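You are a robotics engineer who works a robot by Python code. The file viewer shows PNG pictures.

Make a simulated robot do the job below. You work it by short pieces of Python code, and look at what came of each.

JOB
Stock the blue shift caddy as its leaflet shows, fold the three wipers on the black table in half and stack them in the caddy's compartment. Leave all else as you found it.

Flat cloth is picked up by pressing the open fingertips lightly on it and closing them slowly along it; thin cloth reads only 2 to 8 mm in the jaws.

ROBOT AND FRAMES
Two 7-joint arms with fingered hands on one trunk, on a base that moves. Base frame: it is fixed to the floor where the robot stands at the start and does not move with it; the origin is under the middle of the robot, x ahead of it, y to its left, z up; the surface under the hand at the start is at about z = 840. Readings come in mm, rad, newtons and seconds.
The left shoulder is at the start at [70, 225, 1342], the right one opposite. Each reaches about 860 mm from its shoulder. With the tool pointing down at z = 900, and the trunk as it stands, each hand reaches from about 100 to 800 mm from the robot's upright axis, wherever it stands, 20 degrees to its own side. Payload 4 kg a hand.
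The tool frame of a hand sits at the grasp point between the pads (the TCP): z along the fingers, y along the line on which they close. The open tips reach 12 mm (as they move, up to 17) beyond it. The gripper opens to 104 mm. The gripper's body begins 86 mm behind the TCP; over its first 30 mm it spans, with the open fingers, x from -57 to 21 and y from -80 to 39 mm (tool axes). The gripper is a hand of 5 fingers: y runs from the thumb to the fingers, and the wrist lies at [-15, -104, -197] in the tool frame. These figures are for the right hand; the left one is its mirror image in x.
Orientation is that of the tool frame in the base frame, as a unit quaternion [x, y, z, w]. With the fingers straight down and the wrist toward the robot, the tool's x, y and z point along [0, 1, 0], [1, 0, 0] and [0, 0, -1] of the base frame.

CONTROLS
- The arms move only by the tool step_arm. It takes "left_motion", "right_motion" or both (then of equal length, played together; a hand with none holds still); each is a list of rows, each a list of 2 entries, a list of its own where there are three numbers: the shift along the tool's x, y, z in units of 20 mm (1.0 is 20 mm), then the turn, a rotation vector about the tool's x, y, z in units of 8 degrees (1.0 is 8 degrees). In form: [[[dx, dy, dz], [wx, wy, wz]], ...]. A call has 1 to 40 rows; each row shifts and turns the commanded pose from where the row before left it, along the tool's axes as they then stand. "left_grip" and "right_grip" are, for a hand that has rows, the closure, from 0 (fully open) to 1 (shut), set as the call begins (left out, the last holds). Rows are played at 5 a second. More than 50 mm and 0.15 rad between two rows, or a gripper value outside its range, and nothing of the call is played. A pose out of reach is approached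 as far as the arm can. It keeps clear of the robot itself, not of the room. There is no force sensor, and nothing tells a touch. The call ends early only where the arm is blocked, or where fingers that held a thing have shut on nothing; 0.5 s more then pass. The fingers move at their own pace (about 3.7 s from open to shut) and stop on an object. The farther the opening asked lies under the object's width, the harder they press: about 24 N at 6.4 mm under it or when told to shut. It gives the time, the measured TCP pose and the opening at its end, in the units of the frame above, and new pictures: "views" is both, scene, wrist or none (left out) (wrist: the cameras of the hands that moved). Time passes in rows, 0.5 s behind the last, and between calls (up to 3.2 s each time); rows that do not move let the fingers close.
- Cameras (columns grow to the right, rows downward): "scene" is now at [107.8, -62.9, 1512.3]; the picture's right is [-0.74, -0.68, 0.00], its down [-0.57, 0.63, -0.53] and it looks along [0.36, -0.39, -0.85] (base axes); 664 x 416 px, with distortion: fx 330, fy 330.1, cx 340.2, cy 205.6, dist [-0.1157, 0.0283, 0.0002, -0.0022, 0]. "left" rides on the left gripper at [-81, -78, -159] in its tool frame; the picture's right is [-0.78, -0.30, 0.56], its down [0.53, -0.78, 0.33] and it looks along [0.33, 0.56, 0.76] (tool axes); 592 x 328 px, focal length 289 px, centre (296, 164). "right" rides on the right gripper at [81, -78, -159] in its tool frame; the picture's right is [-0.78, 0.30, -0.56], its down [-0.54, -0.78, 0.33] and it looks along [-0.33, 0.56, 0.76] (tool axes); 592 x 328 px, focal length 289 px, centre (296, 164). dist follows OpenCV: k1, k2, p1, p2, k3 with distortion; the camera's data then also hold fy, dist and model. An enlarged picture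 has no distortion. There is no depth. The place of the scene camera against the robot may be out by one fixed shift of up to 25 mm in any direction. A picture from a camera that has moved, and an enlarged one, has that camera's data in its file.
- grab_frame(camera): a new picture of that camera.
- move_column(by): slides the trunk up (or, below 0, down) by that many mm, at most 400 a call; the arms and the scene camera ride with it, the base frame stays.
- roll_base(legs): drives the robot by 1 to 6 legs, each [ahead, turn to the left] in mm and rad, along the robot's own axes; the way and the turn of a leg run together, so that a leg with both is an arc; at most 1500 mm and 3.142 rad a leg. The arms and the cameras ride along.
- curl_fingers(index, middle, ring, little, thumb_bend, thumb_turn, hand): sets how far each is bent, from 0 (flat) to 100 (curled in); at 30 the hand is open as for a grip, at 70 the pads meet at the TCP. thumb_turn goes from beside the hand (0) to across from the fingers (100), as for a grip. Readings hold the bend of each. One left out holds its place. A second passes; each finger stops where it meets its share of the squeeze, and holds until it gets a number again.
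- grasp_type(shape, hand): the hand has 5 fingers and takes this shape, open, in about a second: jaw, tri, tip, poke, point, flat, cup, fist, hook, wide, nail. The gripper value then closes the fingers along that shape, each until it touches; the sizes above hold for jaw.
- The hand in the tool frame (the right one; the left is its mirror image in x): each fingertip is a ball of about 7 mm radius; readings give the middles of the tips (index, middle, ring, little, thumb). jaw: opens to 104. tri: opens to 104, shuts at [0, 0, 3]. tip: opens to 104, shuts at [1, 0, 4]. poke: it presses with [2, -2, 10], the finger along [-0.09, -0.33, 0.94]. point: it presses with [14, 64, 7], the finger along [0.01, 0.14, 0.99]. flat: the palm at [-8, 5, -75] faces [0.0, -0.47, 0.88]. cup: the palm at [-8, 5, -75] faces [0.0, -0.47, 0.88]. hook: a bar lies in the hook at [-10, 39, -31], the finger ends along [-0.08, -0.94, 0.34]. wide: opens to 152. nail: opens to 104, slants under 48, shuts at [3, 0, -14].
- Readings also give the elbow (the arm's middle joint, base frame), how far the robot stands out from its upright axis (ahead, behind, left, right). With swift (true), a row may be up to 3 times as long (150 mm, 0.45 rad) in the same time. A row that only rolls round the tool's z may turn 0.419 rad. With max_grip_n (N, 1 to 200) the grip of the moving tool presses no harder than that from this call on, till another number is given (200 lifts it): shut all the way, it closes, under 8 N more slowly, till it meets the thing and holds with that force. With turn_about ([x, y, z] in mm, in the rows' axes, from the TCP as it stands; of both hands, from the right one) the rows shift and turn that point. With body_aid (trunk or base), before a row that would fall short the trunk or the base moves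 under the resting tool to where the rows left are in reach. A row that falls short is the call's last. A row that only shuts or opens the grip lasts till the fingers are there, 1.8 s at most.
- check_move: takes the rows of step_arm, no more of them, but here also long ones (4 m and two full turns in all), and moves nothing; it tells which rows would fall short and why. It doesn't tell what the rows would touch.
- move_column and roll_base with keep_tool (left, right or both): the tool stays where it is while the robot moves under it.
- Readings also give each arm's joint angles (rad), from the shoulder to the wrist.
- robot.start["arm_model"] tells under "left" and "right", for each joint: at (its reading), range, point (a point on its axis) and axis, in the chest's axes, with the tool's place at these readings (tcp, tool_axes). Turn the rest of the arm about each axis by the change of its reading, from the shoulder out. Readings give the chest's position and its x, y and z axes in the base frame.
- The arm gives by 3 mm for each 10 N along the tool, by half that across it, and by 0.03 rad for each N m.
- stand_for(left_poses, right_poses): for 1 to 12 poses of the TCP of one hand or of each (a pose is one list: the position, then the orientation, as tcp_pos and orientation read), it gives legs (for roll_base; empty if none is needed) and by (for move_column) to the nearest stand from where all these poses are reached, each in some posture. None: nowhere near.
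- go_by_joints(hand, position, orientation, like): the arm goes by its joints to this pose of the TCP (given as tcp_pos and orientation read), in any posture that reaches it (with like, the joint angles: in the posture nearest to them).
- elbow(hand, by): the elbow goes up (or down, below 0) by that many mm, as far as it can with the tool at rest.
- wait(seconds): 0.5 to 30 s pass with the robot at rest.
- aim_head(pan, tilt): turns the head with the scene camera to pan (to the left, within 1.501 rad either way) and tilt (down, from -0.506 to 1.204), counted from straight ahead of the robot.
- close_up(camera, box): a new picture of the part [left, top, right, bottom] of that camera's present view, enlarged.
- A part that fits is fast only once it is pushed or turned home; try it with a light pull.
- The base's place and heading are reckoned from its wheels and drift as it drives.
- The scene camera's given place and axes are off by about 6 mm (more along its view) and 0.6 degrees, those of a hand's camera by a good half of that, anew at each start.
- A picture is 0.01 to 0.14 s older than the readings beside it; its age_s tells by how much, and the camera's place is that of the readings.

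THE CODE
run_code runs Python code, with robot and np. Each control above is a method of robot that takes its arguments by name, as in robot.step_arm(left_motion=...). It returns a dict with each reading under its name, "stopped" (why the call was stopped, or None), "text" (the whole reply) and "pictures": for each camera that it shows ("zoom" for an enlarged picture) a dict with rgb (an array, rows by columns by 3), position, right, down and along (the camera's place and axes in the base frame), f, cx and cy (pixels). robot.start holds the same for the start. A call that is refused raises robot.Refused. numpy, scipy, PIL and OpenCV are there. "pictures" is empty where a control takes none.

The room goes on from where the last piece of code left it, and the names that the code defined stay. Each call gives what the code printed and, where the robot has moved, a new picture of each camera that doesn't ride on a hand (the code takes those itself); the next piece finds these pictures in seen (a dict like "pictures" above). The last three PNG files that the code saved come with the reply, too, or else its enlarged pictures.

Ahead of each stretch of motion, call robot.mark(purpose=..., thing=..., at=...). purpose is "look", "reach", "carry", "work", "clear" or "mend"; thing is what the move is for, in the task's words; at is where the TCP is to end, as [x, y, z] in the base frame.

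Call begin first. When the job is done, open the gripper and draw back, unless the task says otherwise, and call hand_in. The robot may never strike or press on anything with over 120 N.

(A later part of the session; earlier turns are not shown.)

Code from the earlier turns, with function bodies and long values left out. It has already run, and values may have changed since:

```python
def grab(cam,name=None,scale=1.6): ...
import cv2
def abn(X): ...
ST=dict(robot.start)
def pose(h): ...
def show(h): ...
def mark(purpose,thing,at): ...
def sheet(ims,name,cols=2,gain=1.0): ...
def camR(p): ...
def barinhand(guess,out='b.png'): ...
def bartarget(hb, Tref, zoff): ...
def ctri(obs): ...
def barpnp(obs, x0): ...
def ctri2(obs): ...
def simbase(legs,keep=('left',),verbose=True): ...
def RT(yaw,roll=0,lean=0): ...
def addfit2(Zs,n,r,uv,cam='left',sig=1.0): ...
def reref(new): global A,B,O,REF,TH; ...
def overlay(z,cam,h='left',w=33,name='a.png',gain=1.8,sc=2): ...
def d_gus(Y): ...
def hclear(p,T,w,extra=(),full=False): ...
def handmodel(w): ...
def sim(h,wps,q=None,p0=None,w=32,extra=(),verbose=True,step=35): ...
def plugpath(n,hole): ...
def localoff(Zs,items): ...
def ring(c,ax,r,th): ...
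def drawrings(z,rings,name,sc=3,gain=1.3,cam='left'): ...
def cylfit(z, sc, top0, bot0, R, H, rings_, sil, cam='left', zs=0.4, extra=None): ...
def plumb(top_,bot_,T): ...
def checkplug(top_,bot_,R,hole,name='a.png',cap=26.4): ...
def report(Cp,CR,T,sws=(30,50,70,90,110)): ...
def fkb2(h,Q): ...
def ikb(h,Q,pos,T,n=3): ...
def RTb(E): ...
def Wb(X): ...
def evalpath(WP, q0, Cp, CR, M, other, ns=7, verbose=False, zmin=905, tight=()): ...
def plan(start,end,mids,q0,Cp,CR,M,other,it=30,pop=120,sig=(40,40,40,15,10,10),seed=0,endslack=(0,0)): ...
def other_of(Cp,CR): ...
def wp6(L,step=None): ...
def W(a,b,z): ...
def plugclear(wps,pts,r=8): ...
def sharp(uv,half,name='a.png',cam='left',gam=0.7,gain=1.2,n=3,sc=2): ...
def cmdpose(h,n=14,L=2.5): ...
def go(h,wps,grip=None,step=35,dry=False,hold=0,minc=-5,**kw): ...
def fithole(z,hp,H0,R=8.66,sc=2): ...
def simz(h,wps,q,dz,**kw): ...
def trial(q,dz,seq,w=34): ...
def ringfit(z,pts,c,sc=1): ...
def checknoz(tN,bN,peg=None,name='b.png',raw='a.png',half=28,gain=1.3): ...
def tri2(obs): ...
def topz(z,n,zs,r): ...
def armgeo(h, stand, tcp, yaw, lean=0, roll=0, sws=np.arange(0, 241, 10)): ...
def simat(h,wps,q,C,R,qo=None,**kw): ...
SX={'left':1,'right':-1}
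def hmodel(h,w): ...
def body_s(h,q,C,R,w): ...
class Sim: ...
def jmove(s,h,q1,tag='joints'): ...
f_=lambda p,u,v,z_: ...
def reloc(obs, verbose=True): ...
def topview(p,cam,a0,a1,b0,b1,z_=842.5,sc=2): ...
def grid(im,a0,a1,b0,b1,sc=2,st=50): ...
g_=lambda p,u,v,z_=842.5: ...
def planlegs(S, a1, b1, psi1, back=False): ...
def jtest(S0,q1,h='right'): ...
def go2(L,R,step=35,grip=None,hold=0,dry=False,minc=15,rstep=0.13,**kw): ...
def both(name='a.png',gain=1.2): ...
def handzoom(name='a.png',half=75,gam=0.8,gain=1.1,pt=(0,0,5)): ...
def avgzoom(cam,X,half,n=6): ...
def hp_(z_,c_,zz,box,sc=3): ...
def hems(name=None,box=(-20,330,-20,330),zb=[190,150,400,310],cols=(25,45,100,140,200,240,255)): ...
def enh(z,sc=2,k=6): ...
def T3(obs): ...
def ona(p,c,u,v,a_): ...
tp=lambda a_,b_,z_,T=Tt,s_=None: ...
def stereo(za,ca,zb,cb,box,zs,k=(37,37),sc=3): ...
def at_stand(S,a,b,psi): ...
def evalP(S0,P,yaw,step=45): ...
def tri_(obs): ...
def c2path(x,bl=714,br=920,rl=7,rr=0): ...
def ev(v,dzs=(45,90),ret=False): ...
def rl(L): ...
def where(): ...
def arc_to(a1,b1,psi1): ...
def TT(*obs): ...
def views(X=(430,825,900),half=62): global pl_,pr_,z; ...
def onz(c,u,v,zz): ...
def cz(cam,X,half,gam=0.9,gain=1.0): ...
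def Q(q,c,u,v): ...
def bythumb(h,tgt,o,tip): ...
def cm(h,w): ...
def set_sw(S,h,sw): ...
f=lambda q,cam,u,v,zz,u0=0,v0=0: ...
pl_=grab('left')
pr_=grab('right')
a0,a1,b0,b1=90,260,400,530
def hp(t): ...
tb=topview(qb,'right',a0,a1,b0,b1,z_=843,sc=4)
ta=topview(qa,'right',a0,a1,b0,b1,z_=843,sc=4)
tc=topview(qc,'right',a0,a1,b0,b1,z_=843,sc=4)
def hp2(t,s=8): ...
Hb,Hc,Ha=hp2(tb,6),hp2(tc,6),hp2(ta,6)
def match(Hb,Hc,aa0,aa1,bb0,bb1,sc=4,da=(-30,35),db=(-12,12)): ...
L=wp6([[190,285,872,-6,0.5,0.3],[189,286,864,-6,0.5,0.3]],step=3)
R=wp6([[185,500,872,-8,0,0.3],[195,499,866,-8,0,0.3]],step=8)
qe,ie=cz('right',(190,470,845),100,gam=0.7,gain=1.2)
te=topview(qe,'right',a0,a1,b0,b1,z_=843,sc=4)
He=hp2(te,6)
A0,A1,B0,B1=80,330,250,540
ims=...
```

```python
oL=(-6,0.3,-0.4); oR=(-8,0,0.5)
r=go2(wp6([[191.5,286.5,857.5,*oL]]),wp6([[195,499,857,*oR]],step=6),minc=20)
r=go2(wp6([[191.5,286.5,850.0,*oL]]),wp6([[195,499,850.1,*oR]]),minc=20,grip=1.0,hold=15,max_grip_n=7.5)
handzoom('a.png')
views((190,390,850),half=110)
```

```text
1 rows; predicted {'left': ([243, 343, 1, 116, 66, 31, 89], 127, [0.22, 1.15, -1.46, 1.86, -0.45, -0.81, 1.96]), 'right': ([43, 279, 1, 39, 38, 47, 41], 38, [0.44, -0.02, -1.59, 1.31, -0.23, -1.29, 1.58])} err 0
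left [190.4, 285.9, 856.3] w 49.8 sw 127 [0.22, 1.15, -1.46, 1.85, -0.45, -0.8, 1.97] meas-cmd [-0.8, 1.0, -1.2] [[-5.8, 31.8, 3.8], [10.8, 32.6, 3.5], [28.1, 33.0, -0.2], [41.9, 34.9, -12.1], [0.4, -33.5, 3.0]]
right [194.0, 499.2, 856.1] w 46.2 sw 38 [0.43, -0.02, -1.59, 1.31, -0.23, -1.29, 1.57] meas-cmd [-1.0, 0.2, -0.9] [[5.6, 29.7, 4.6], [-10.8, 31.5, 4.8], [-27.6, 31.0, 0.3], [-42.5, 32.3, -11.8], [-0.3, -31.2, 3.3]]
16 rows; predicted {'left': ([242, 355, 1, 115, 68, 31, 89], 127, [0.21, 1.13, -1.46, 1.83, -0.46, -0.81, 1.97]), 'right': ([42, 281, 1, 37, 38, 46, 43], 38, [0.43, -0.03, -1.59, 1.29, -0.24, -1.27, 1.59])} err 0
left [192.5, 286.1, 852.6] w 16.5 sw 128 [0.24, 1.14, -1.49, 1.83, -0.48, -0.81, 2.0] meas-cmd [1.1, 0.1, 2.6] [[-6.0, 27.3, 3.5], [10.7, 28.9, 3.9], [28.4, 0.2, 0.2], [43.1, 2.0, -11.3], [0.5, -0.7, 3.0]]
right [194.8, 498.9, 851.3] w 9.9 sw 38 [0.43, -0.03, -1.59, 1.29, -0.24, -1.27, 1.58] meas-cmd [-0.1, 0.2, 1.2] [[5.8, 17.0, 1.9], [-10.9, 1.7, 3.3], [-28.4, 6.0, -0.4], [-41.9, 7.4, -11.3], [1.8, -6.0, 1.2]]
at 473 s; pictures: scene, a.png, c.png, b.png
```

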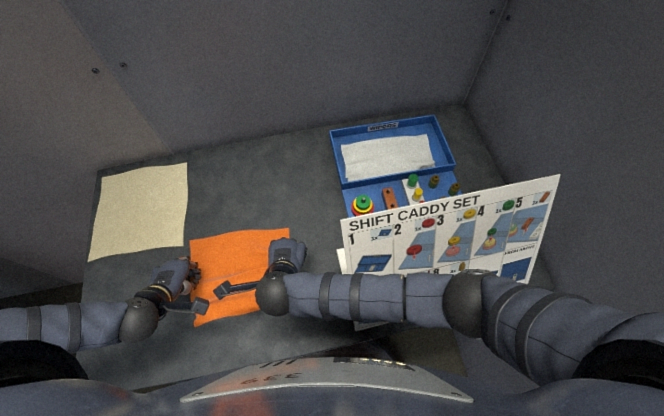

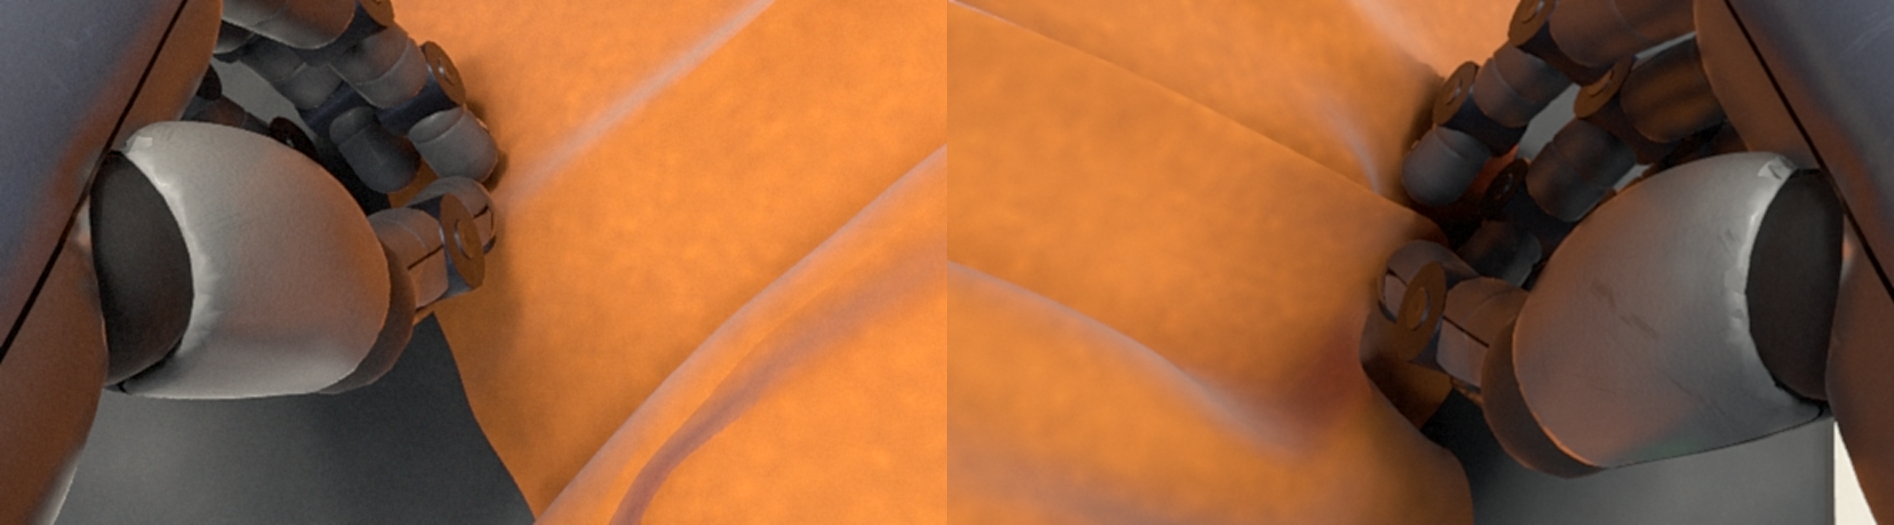

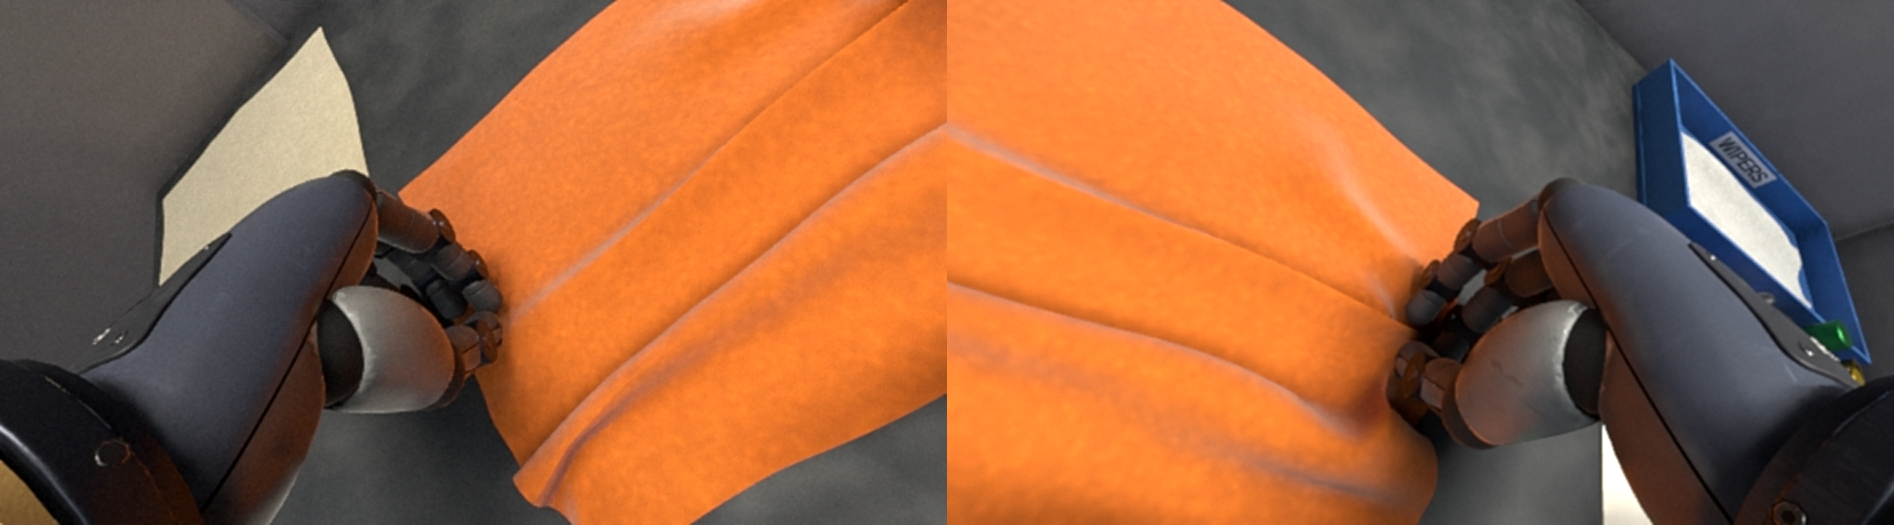

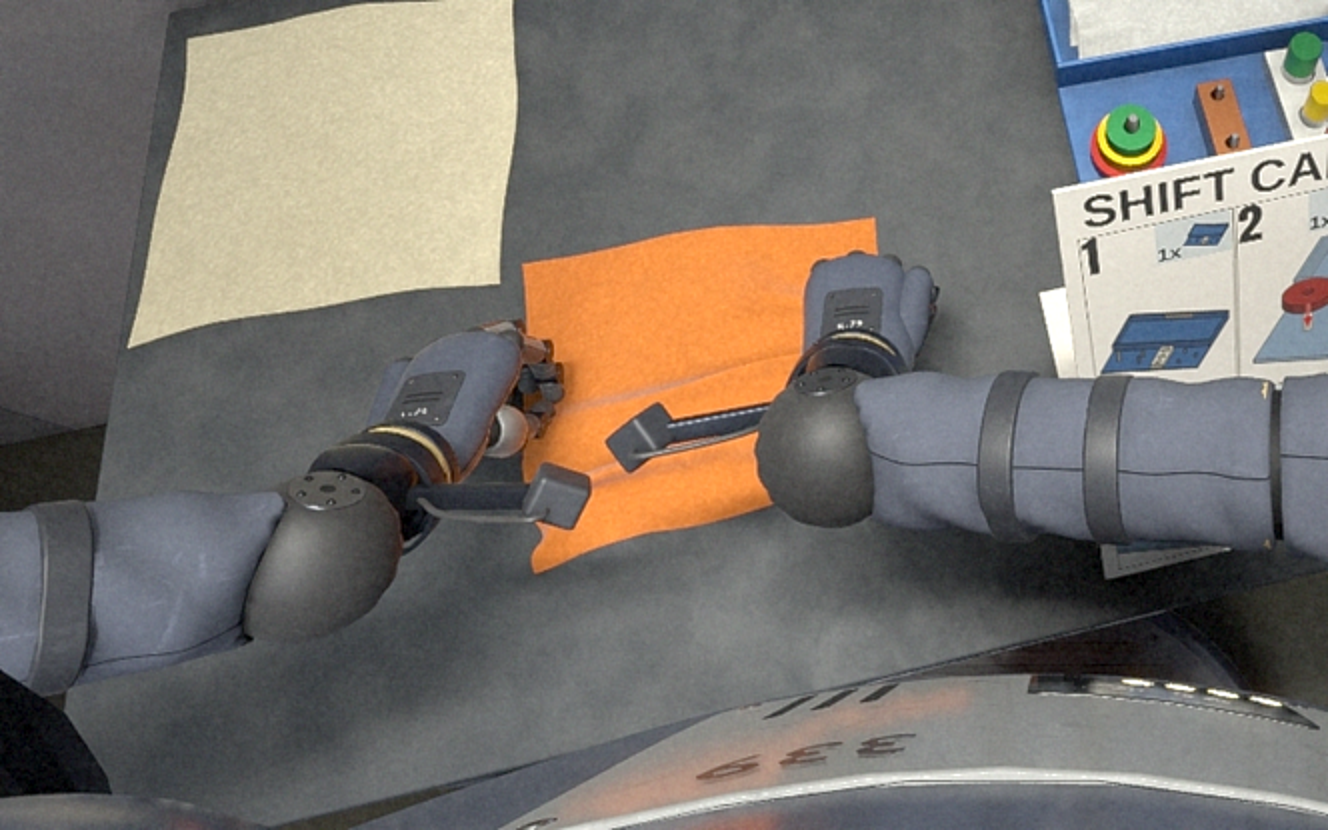

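```python
old=ims
new=[topview(pl_,'left',A0,A1,B0,B1,sc=3),topview(pr_,'right',A0,A1,B0,B1,sc=3)]
def ungrid(t):
    t=t.copy(); m=((t[...,1]>200)&(t[...,0]<60)).astype('uint8'); return cv2.inpaint(t,m,2,cv2.INPAINT_TELEA)
def match2(t0,t1,aa0,aa1,bb0,bb1,da=(-30,35),db=(-8,8),sc=3):
    Hb,Hc=hp2(t0,5),hp2(t1,5)
    r0,r1,c0,c1=int((A1-aa1)*sc),int((A1-aa0)*sc),int((bb0-B0)*sc),int((bb1-B0)*sc)
    t=np.clip(Hb[r0:r1,c0:c1],-.02,.02); M=cv2.matchTemplate(np.clip(Hc,-.02,.02),t,cv2.TM_CCOEFF_NORMED)
    rr,cc=np.mgrid[:M.shape[0],:M.shape[1]]; DA=(r0-rr)/sc; DB=(cc-c0)/sc; M[(DA<da[0])|(DA>da[1])|(DB<db[0])|(DB>db[1])]=-1
    out=[]
    for k in range(2):
        i=np.unravel_index(M.argmax(),M.shape); out.append((round(float(DA[i]),1),round(float(DB[i]),1),round(float(M[i]),2))); M[max(0,i[0]-8):i[0]+8,max(0,i[1]-8):i[1]+8]=-1
    return out
o0,o1=ungrid(old[0]),ungrid(old[1])
for box in [(160,180,292,315),(165,190,305,335),(230,260,302,330)]: print('L',box,match2(o0,new[0],*box))
for box in [(165,185,465,490),(168,190,440,465),(240,270,465,495)]: print('R',box,match2(o1,new[1],*box))
sheet([np.clip((grid(i.copy(),A0,A1,B0,B1,sc=3,st=20)/255)**0.75*270,0,255).astype('uint8') for i in new],'a.png',cols=2)
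for h in SX: p,T=pose(h); print(abn(p+np.array(ST[h+'_fingertips'])@T.T).round(1).tolist())
```

```text
L (160, 180, 292, 315) [(5.3, 3.3, 0.64), (30.0, 5.3, 0.24)]
L (165, 190, 305, 335) [(6.0, 3.0, 0.48), (30.0, 7.3, 0.19)]
L (230, 260, 302, 330) [(-1.0, 0.7, 0.66), (-15.3, 3.7, 0.21)]
R (165, 185, 465, 490) [(16.3, -3.7, 0.25), (3.0, -7.7, 0.21)]
R (168, 190, 440, 465) [(11.7, 6.0, 0.62), (-14.7, -0.3, 0.26)]
R (240, 270, 465, 495) [(-4.7, 0.7, 0.47), (-4.7, 3.3, 0.22)]
[[219.0, 294.9, 849.2], [222.4, 278.5, 848.6], [195.7, 257.9, 852.1], [199.0, 243.3, 863.5], [191.9, 285.5, 849.6]]
[[212.5, 495.4, 849.6], [195.1, 509.9, 848.0], [196.9, 527.8, 851.8], [196.4, 541.4, 862.8], [189.1, 496.3, 850.0]]
at 473 s; pictures: a.png
```

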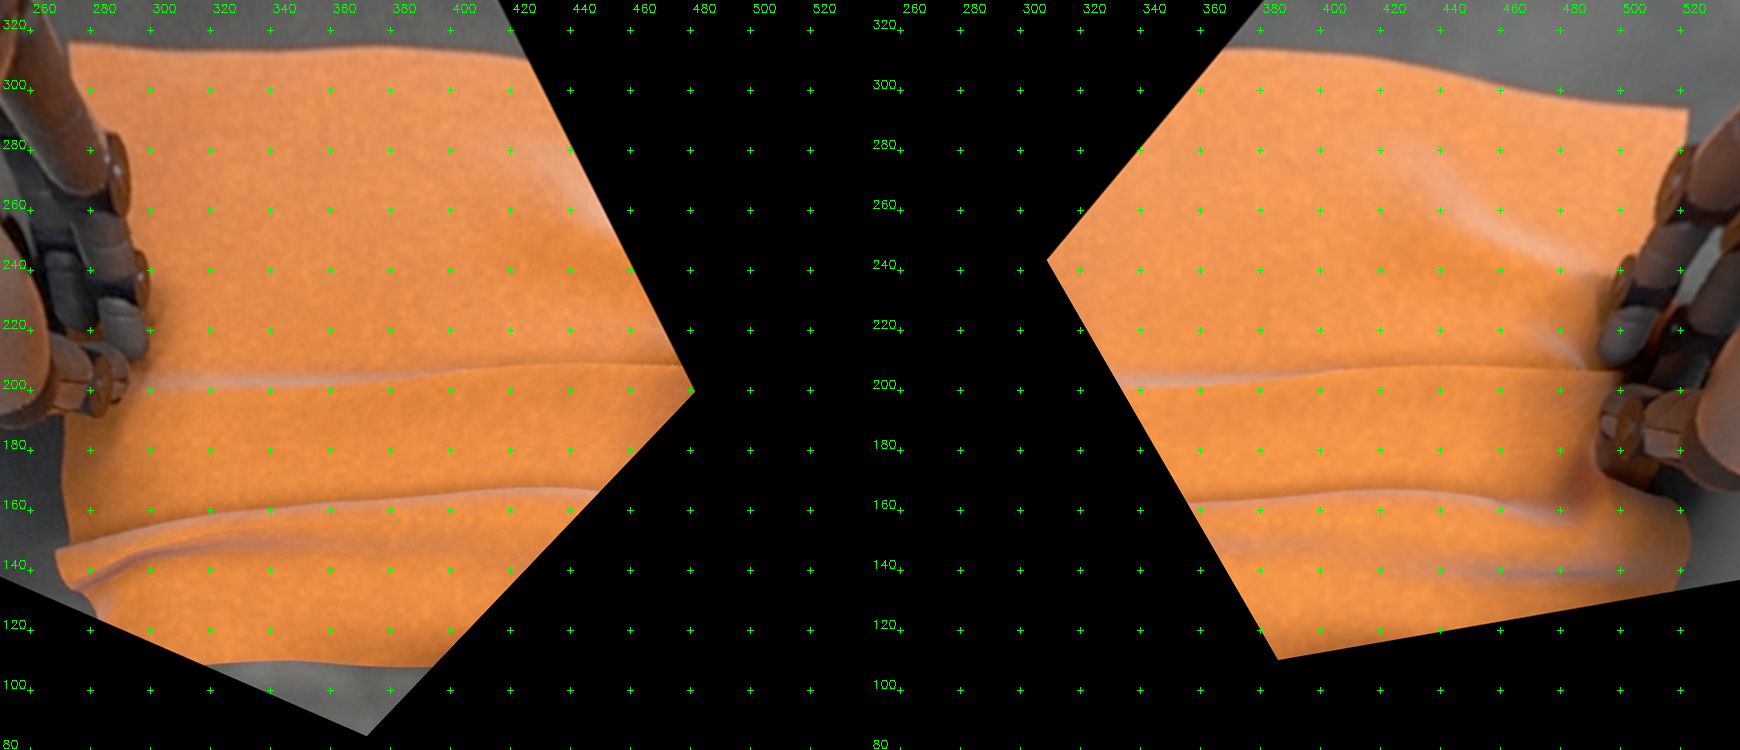

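```python
mark('mend','orange wiper',W(192,286.5,851.2))
r=go('left',wp6([[192,286.5,857,-6,0.3,0.3]]),minc=20)
r=go('left',wp6([[192,286.5,857,-6,0.3,0.3]]),minc=20,grip=1-51/104,hold=5)
p,T=pose('left'); print(abn(p+np.array(ST['left_fingertips'])@T.T).round(1).tolist(),ST['left_fingertips'])
pl_=grab('left'); t=topview(pl_,'left',A0,A1,B0,B1,sc=3)
for box in [(160,180,292,315),(165,190,305,335),(230,260,302,330)]: print('L',box,match2(o0,t,*box))
handzoom('a.png')
```

```text
predict left 1 rows; leaflet (238, 'cam') wall (349, 'fing') err 0 elbow [  50.   61. 1290.] [0.24, 1.15, -1.49, 1.85, -0.47, -0.82, 1.99]
left abz [191.2 285.4 856. ] yaw -6.2 tilt 0.4 w 13.7 q [0.23, 1.15, -1.49, 1.85, -0.47, -0.81, 2.0] ((239, 'cam'), (350, 'fing'), array([  50.,   60., 1290.])) chest z 1439.1
meas-cmd [-0.4, 1.3, -1.0]
predict left 6 rows; leaflet (238, 'cam') wall (349, 'fing') err 0 elbow [  50.   61. 1289.] [0.23, 1.15, -1.49, 1.85, -0.47, -0.82, 1.99]
left abz [191.  285.4 855.8] yaw -6.2 tilt 0.4 w 50.5 q [0.23, 1.15, -1.49, 1.85, -0.47, -0.81, 2.0] ((239, 'cam'), (350, 'fing'), array([  50.,   60., 1290.])) chest z 1439.1
meas-cmd [-0.6, 1.4, -1.2]
[[223.5, 294.3, 851.4], [223.3, 278.2, 851.5], [227.1, 261.5, 855.6], [230.0, 246.9, 868.3], [158.7, 281.5, 852.9]] [[-5.4, 33.3, 4.4], [10.6, 31.4, 4.2], [27.6, 33.3, 0.0], [42.3, 34.7, -12.8], [0.4, -32.5, 2.9]]
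L (160, 180, 292, 315) [(6.3, 3.0, 0.63), (6.7, -4.0, 0.23)]
L (165, 190, 305, 335) [(7.0, 2.7, 0.46), (17.0, -1.7, 0.18)]
L (230, 260, 302, 330) [(-0.7, 1.0, 0.66), (17.3, -6.3, 0.2)]
at 476 s; pictures: scene, a.png
```

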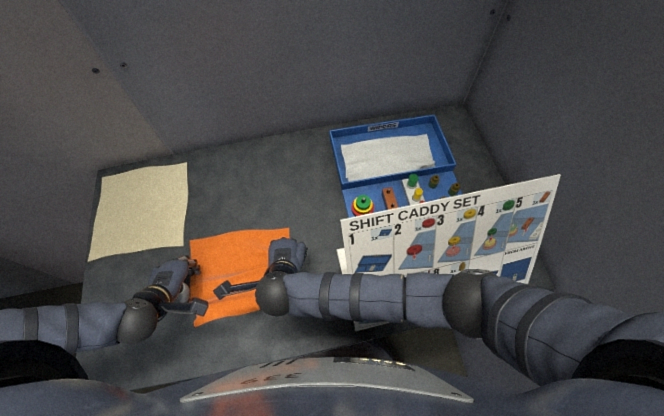

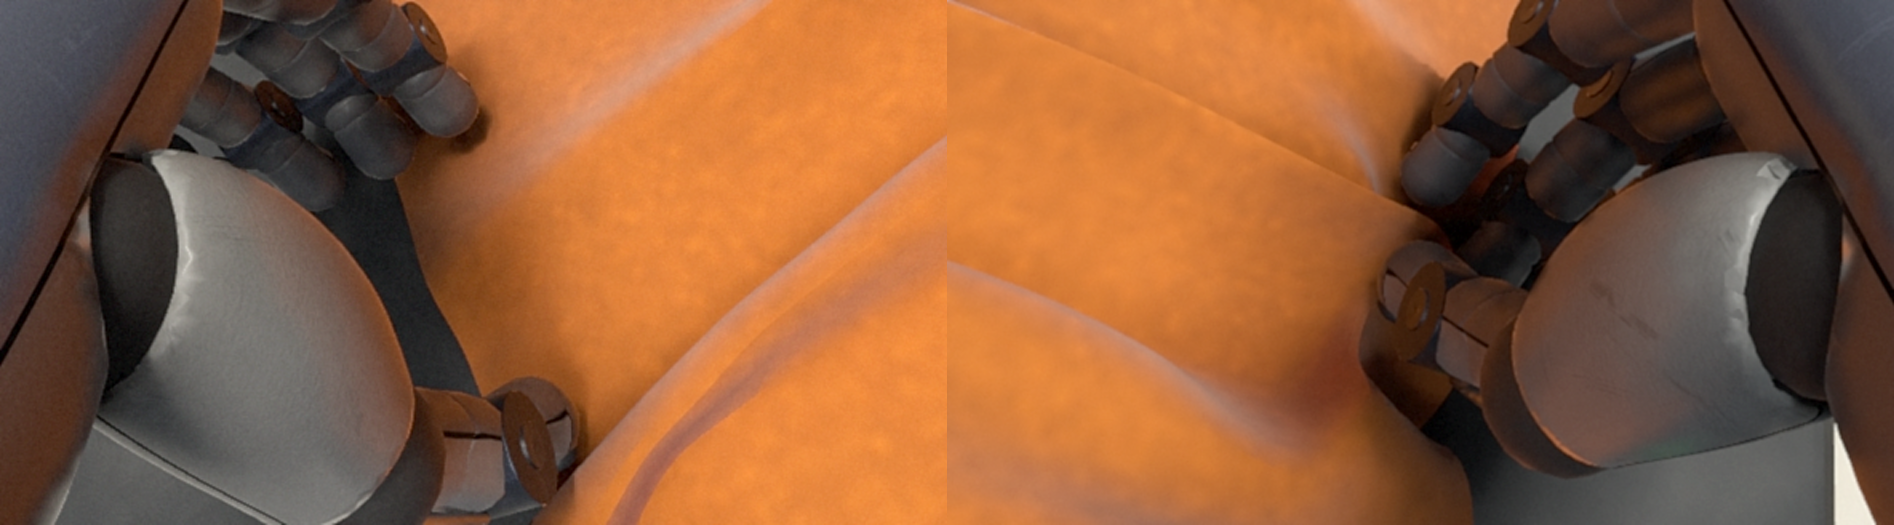

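```python
r=go('left',wp6([[193,289,850.8,-6,0.3,0.8]]),minc=20,grip=1.0,hold=14,max_grip_n=7.5)
p,T=pose('left'); print(abn(p+np.array(ST['left_fingertips'])@T.T).round(1).tolist(),ST['left_fingertips'])
pl_=grab('left'); t=topview(pl_,'left',A0,A1,B0,B1,sc=3)
for box in [(160,180,292,315),(165,190,305,335),(230,260,302,330)]: print('L',box,match2(o0,t,*box))
handzoom('a.png')
```

```text
predict left 15 rows; leaflet (235, 'cam') wall (348, 'fing') err 0 elbow [  50.   64. 1283.] [0.23, 1.12, -1.49, 1.83, -0.49, -0.82, 2.01]
left abz [191.  288.3 851.8] yaw -6.2 tilt 0.7 w 10.1 q [0.22, 1.13, -1.49, 1.83, -0.49, -0.82, 2.0] ((236, 'cam'), (350, 'fing'), array([  49.,   63., 1284.])) chest z 1439.2
meas-cmd [-1.7, 1.3, 1.0]
[[189.0, 294.0, 849.2], [204.8, 278.2, 849.1], [196.9, 261.1, 851.6], [200.6, 245.6, 863.6], [174.7, 286.8, 849.2]] [[-5.8, -1.4, 2.6], [11.6, 12.6, 2.8], [27.7, 3.0, 0.1], [43.4, 5.1, -12.0], [-0.2, -16.4, 2.4]]
L (160, 180, 292, 315) [(28.3, 4.3, 0.26), (34.3, -8.0, 0.24)]
L (165, 190, 305, 335) [(-23.3, -3.7, 0.19), (9.7, 8.0, 0.19)]
L (230, 260, 302, 330) [(-13.3, 1.3, 0.36), (-18.7, -6.3, 0.18)]
at 480 s; pictures: scene, a.png
```

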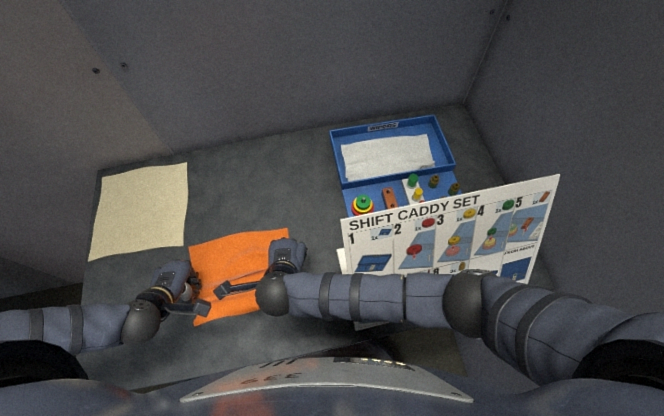

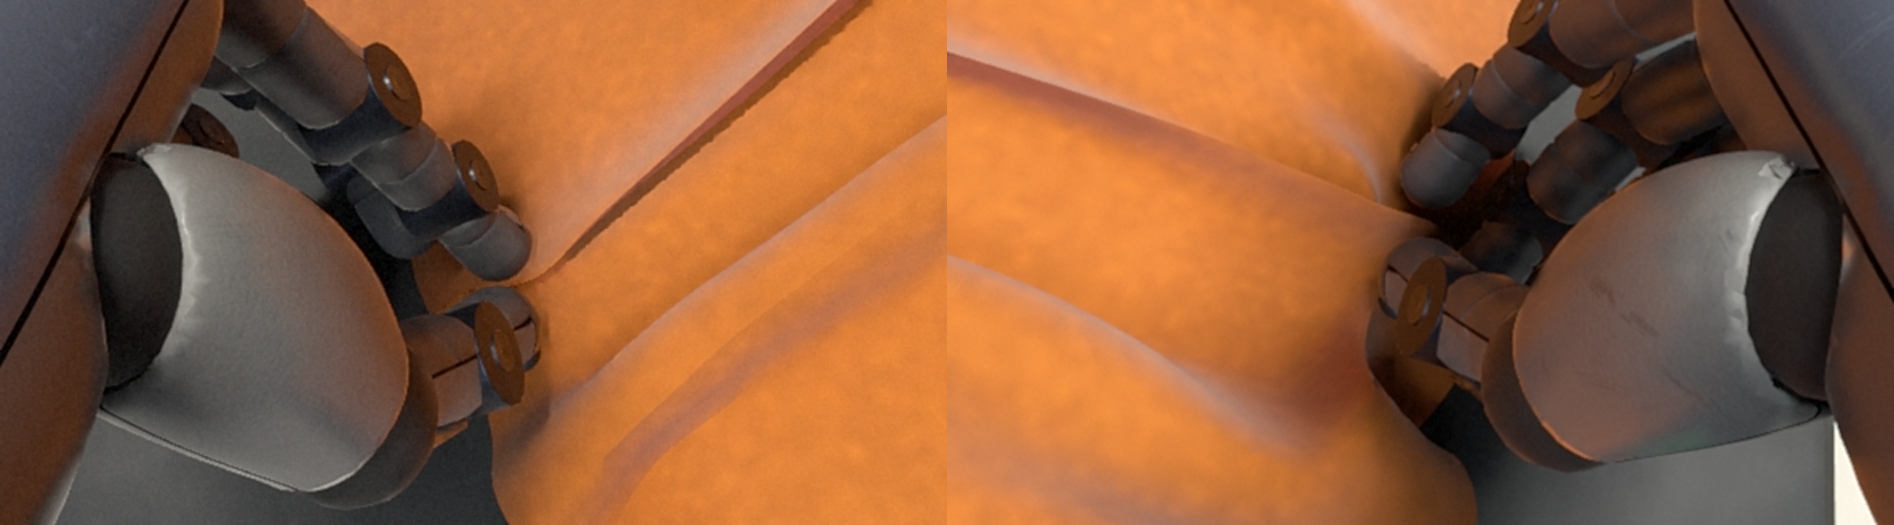

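```python
mark('carry','orange wiper',W(193,390,880))
oL=(-6,0.3,0.8)
r=go2(wp6([[193,289,853.6,*oL]]),wp6([[195,499,852.6,*oR]]),minc=20,grip=1.0,hold=6,max_grip_n=9)
handzoom('b.png')
r=go2(wp6([[193,289,872,-6,1,0.8]],step=4),wp6([[195,499,872,*oR]],step=4),minc=20)
handzoom('a.png')
```

```text
7 rows; predicted {'left': ([240, 354, 0, 113, 68, 31, 87], 127, [0.23, 1.13, -1.49, 1.83, -0.49, -0.83, 2.0]), 'right': ([43, 281, 0, 37, 38, 46, 42], 38, [0.43, -0.03, -1.59, 1.29, -0.23, -1.28, 1.58])} err 0
left [191.1, 288.0, 853.2] w 0.8 sw 128 [0.22, 1.13, -1.48, 1.84, -0.49, -0.82, 2.0] meas-cmd [-1.5, 1.6, -0.4] [[-5.8, -1.4, 2.6], [11.0, 5.8, 2.5], [29.0, -1.1, 0.0], [43.5, 0.8, -12.2], [0.4, -11.5, 2.3]]
right [194.1, 498.5, 852.5] w 4.6 sw 37 [0.43, -0.03, -1.59, 1.29, -0.23, -1.28, 1.58] meas-cmd [-0.7, 0.8, -0.1] [[5.6, 12.8, 2.7], [-13.2, 0.0, 3.8], [-28.0, 3.3, 0.1], [-42.4, 6.0, -11.8], [2.5, -4.4, 1.0]]
5 rows; predicted {'left': ([243, 354, 2, 114, 61, 31, 87], 127, [0.24, 1.18, -1.48, 1.9, -0.47, -0.83, 1.99]), 'right': ([48, 275, 2, 41, 39, 49, 37], 37, [0.44, -0.01, -1.58, 1.37, -0.22, -1.33, 1.55])} err 0
left [192.2, 288.0, 871.1] w 0.8 sw 128 [0.23, 1.18, -1.48, 1.9, -0.47, -0.83, 1.99] meas-cmd [-0.4, 1.2, -0.9] [[-5.8, -1.4, 2.6], [10.8, 5.6, 2.1], [29.0, -1.1, 0.0], [43.5, 0.8, -12.2], [2.1, -7.1, 1.2]]
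right [193.8, 498.7, 871.9] w 4.4 sw 37 [0.44, -0.01, -1.58, 1.37, -0.22, -1.34, 1.55] meas-cmd [-1.0, 0.7, -0.1] [[5.7, 12.3, 1.9], [-13.2, 0.0, 3.8], [-28.0, 3.3, 0.1], [-41.6, 5.0, -12.0], [2.5, -2.5, 0.3]]
at 483 s; pictures: scene, b.png, a.png
```

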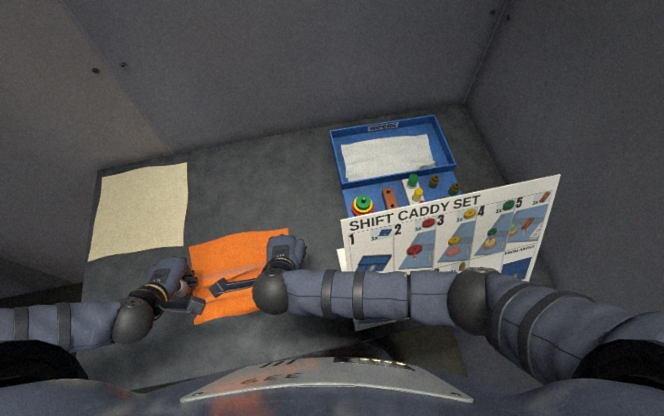

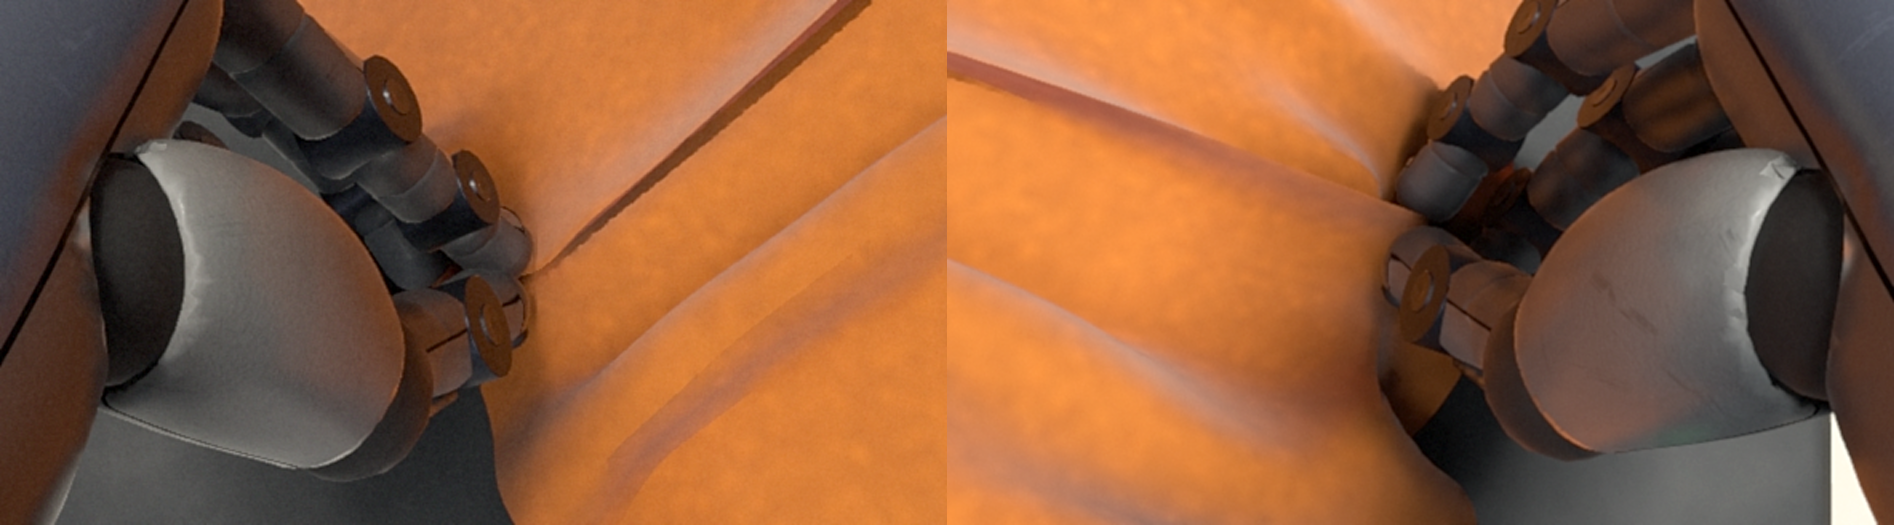

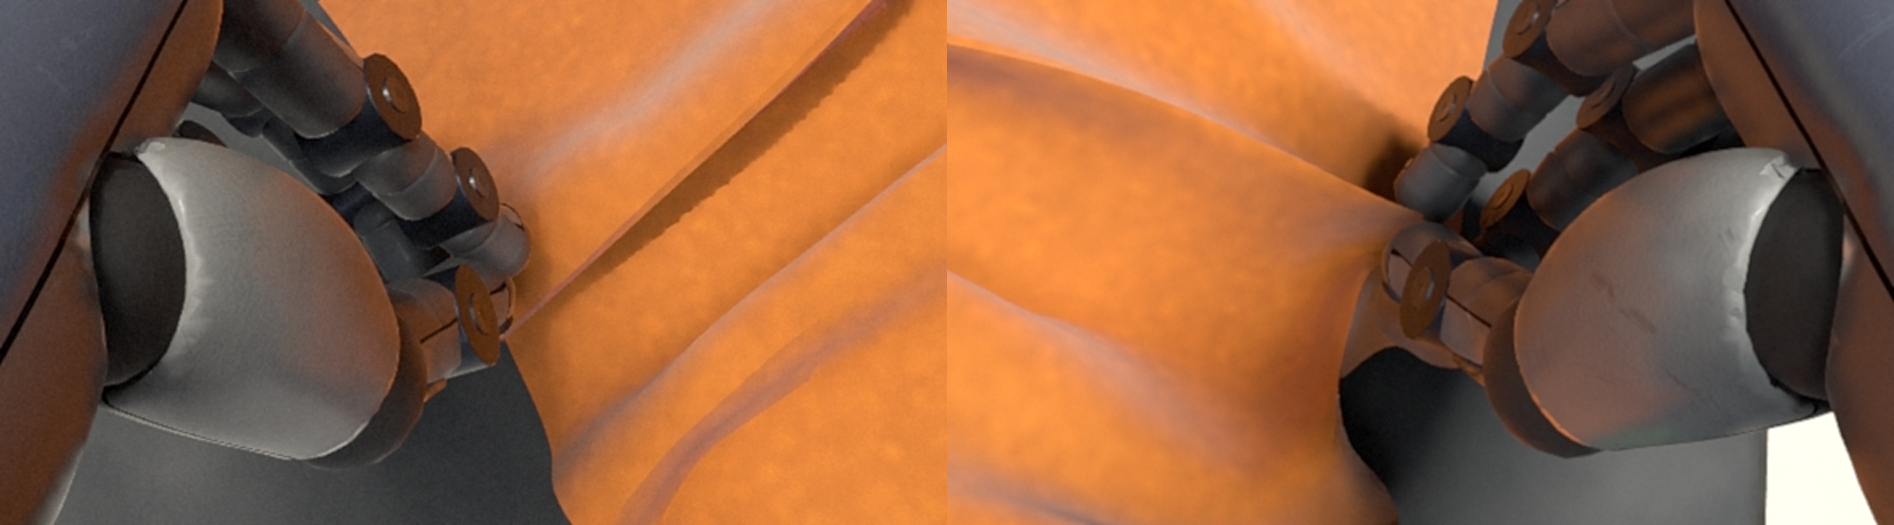

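```python
views((190,350,850),half=70)
new=[topview(pl_,'left',A0,A1,B0,B1,sc=3),topview(pr_,'right',A0,A1,B0,B1,sc=3)]
sheet([np.clip((grid(i.copy(),A0,A1,B0,B1,sc=3,st=20)/255)**0.75*270,0,255).astype('uint8') for i in new],'a.png',cols=2)
for box in [(160,180,292,315),(155,175,305,335),(230,260,302,330),(270,300,302,330)]: print('L',box,match2(o0,new[0],*box))
```

```text
L (160, 180, 292, 315) [(11.3, -4.7, 0.25), (11.7, 5.3, 0.23)]
L (155, 175, 305, 335) [(35.0, 3.0, 0.35), (34.7, -2.0, 0.33)]
L (230, 260, 302, 330) [(-12.7, 2.7, 0.32), (26.7, 1.7, 0.2)]
L (270, 300, 302, 330) [(-12.7, 0.0, 0.41), (27.7, 1.3, 0.23)]
at 483 s; pictures: c.png, b.png, a.png
```

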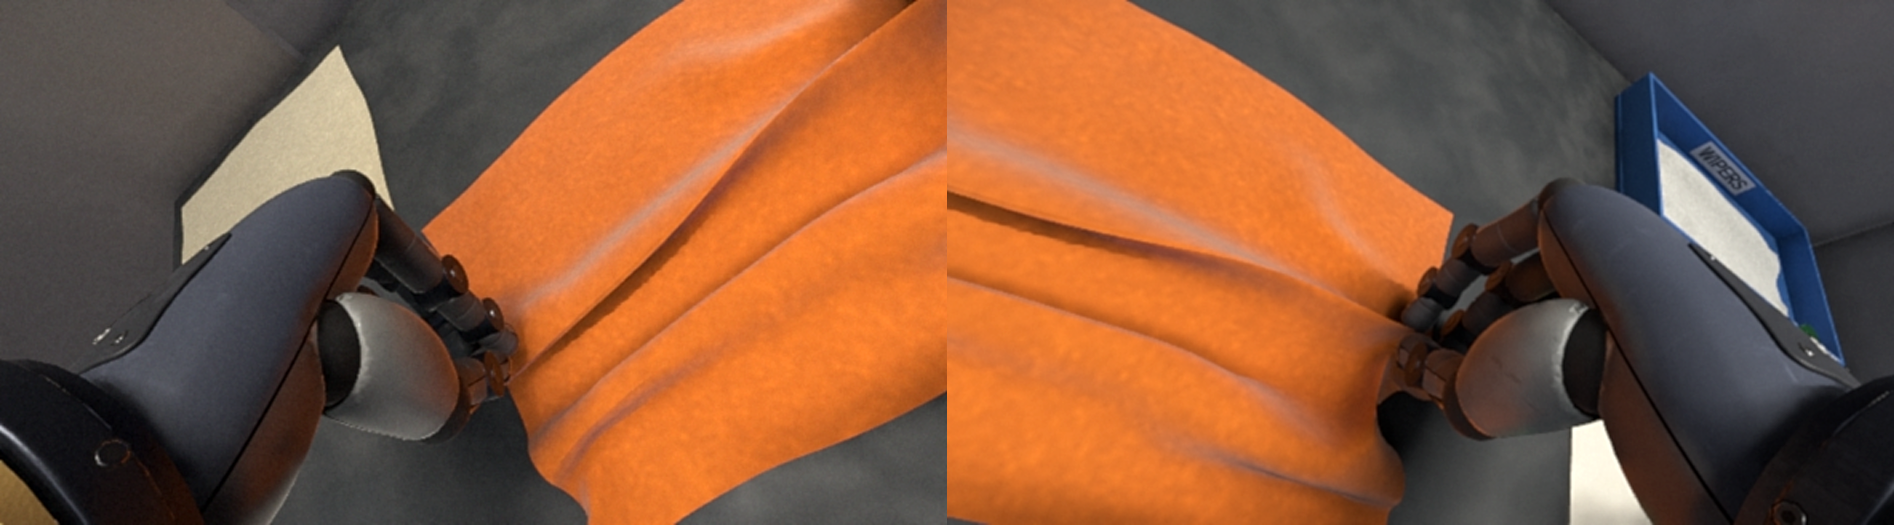

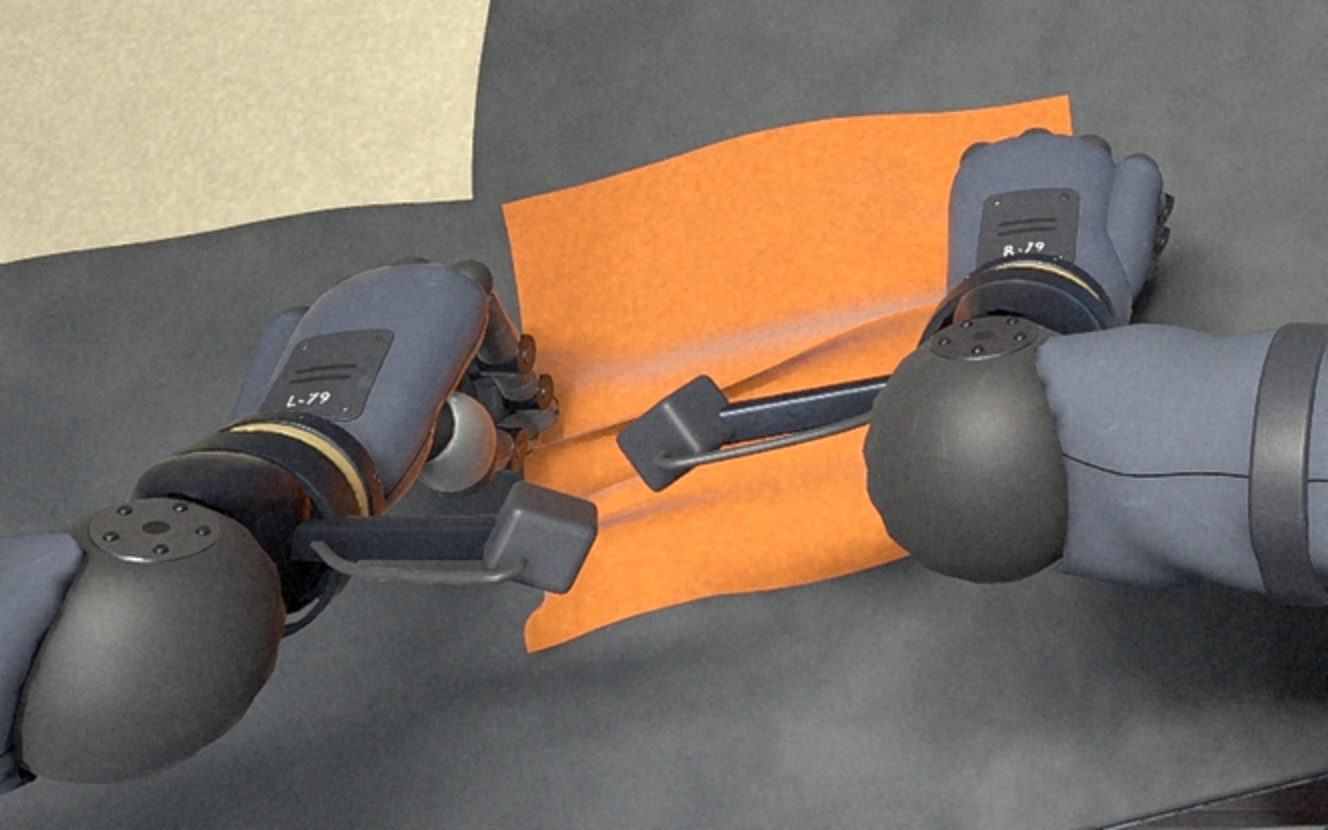

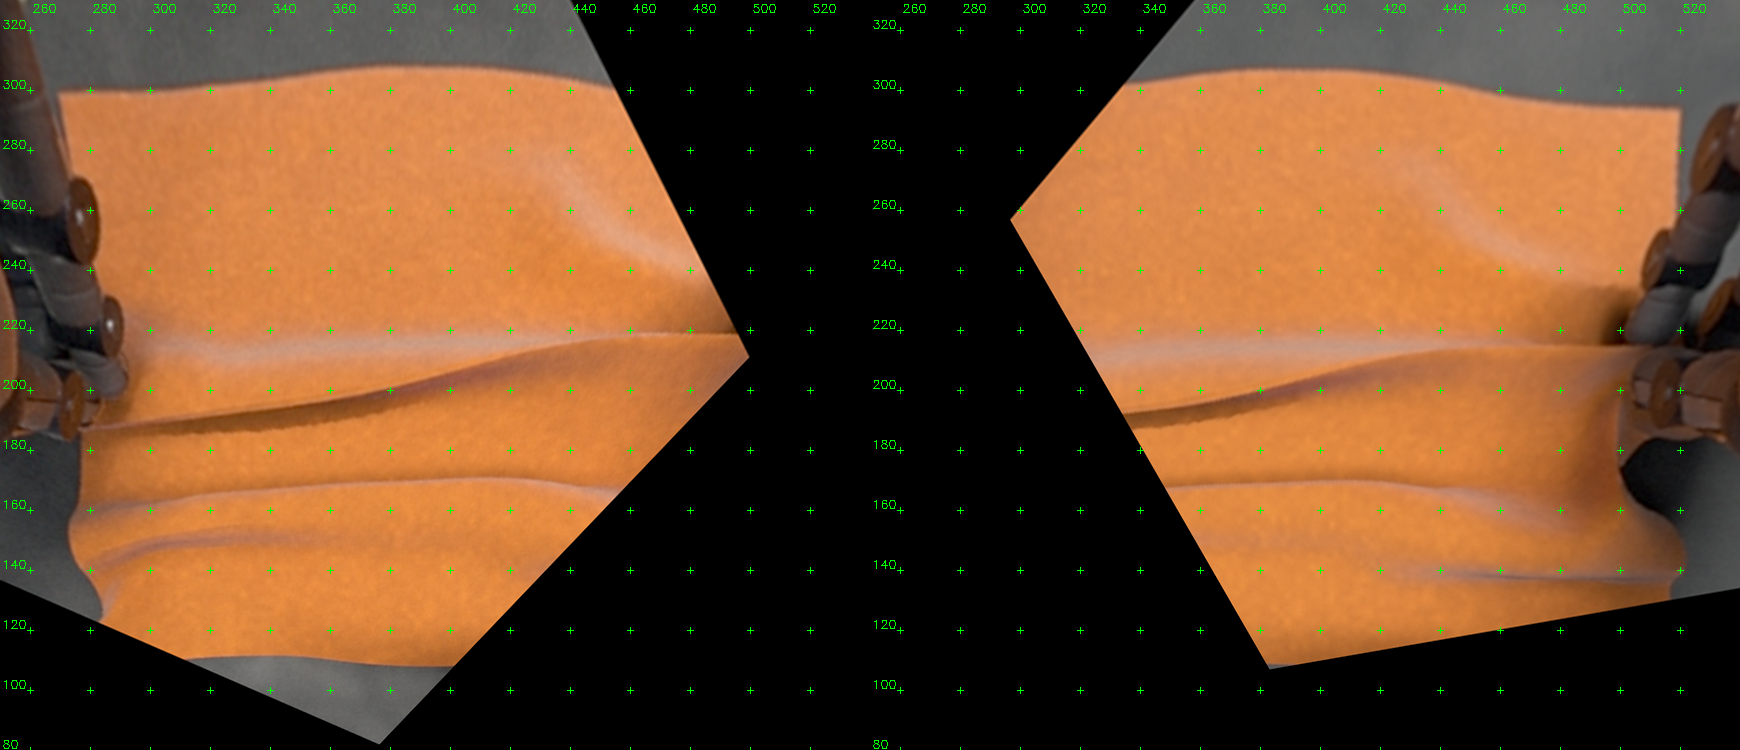

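```python
mark('mend','orange wiper',W(192.5,292,850.8))
oL=(-8,-0.5,0.5)
r=go('left',wp6([[192.5,291,866,-7,0.5,0.5],[192.5,292,860,*oL]],step=3),minc=20,grip=1-27/104,max_grip_n=16)
r=go('left',wp6([[192.5,292,850.7,*oL]],step=5),minc=20)
p,T=pose('left'); print(abn(p+np.array(ST['left_fingertips'])@T.T).round(1).tolist(),ST['left_fingertips'])
handzoom('a.png')
S=Sim(); S.acc(); S.out('now')
```

```text
predict left 6 rows; leaflet (234, 'cam') wall (347, 'fing') err 0 elbow [  51.   61. 1289.] [0.24, 1.14, -1.49, 1.86, -0.47, -0.83, 1.95]
left abz [191.8 290.8 859.1] yaw -8.2 tilt 0.5 w 25.8 q [0.23, 1.14, -1.48, 1.86, -0.47, -0.82, 1.95] ((235, 'cam'), (348, 'fing'), array([  50.,   60., 1289.])) chest z 1439.1
meas-cmd [-0.2, 1.4, -0.9]
predict left 2 rows; leaflet (233, 'cam') wall (347, 'fing') err 0 elbow [  50.   64. 1282.] [0.23, 1.12, -1.48, 1.83, -0.48, -0.82, 1.96]
left abz [191.9 290.9 852.7] yaw -8.0 tilt 0.5 w 26.2 q [0.23, 1.13, -1.48, 1.83, -0.48, -0.81, 1.96] ((235, 'cam'), (347, 'fing'), array([  49.,   64., 1285.])) chest z 1439.3
meas-cmd [-0.2, 1.3, 2.0]
[[211.9, 299.5, 848.9], [214.4, 283.0, 848.7], [216.8, 265.7, 852.8], [220.1, 252.3, 864.7], [170.3, 286.8, 849.7]] [[-5.8, 21.0, 3.9], [10.9, 21.2, 4.2], [28.4, 21.2, 0.2], [42.2, 22.6, -11.6], [1.0, -21.9, 2.9]]
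now | stand [-170.0, 542.0, 1439.0] -13 err 0
    l [192, 291, 853] y-8 leaf/wall/oth/body/lim/sv/q6 [240, 348, 3, 111, 68, 31, 89] sw 126 [0.23, 1.13, -1.48, 1.83, -0.48, -0.81, 1.96]
    r [193, 499, 872] y-8 leaf/wall/oth/body/lim/sv/q6 [49, 275, 3, 40, 39, 49, 36] sw 37 [0.44, -0.01, -1.58, 1.37, -0.22, -1.34, 1.55]
at 485 s; pictures: scene, a.png
```

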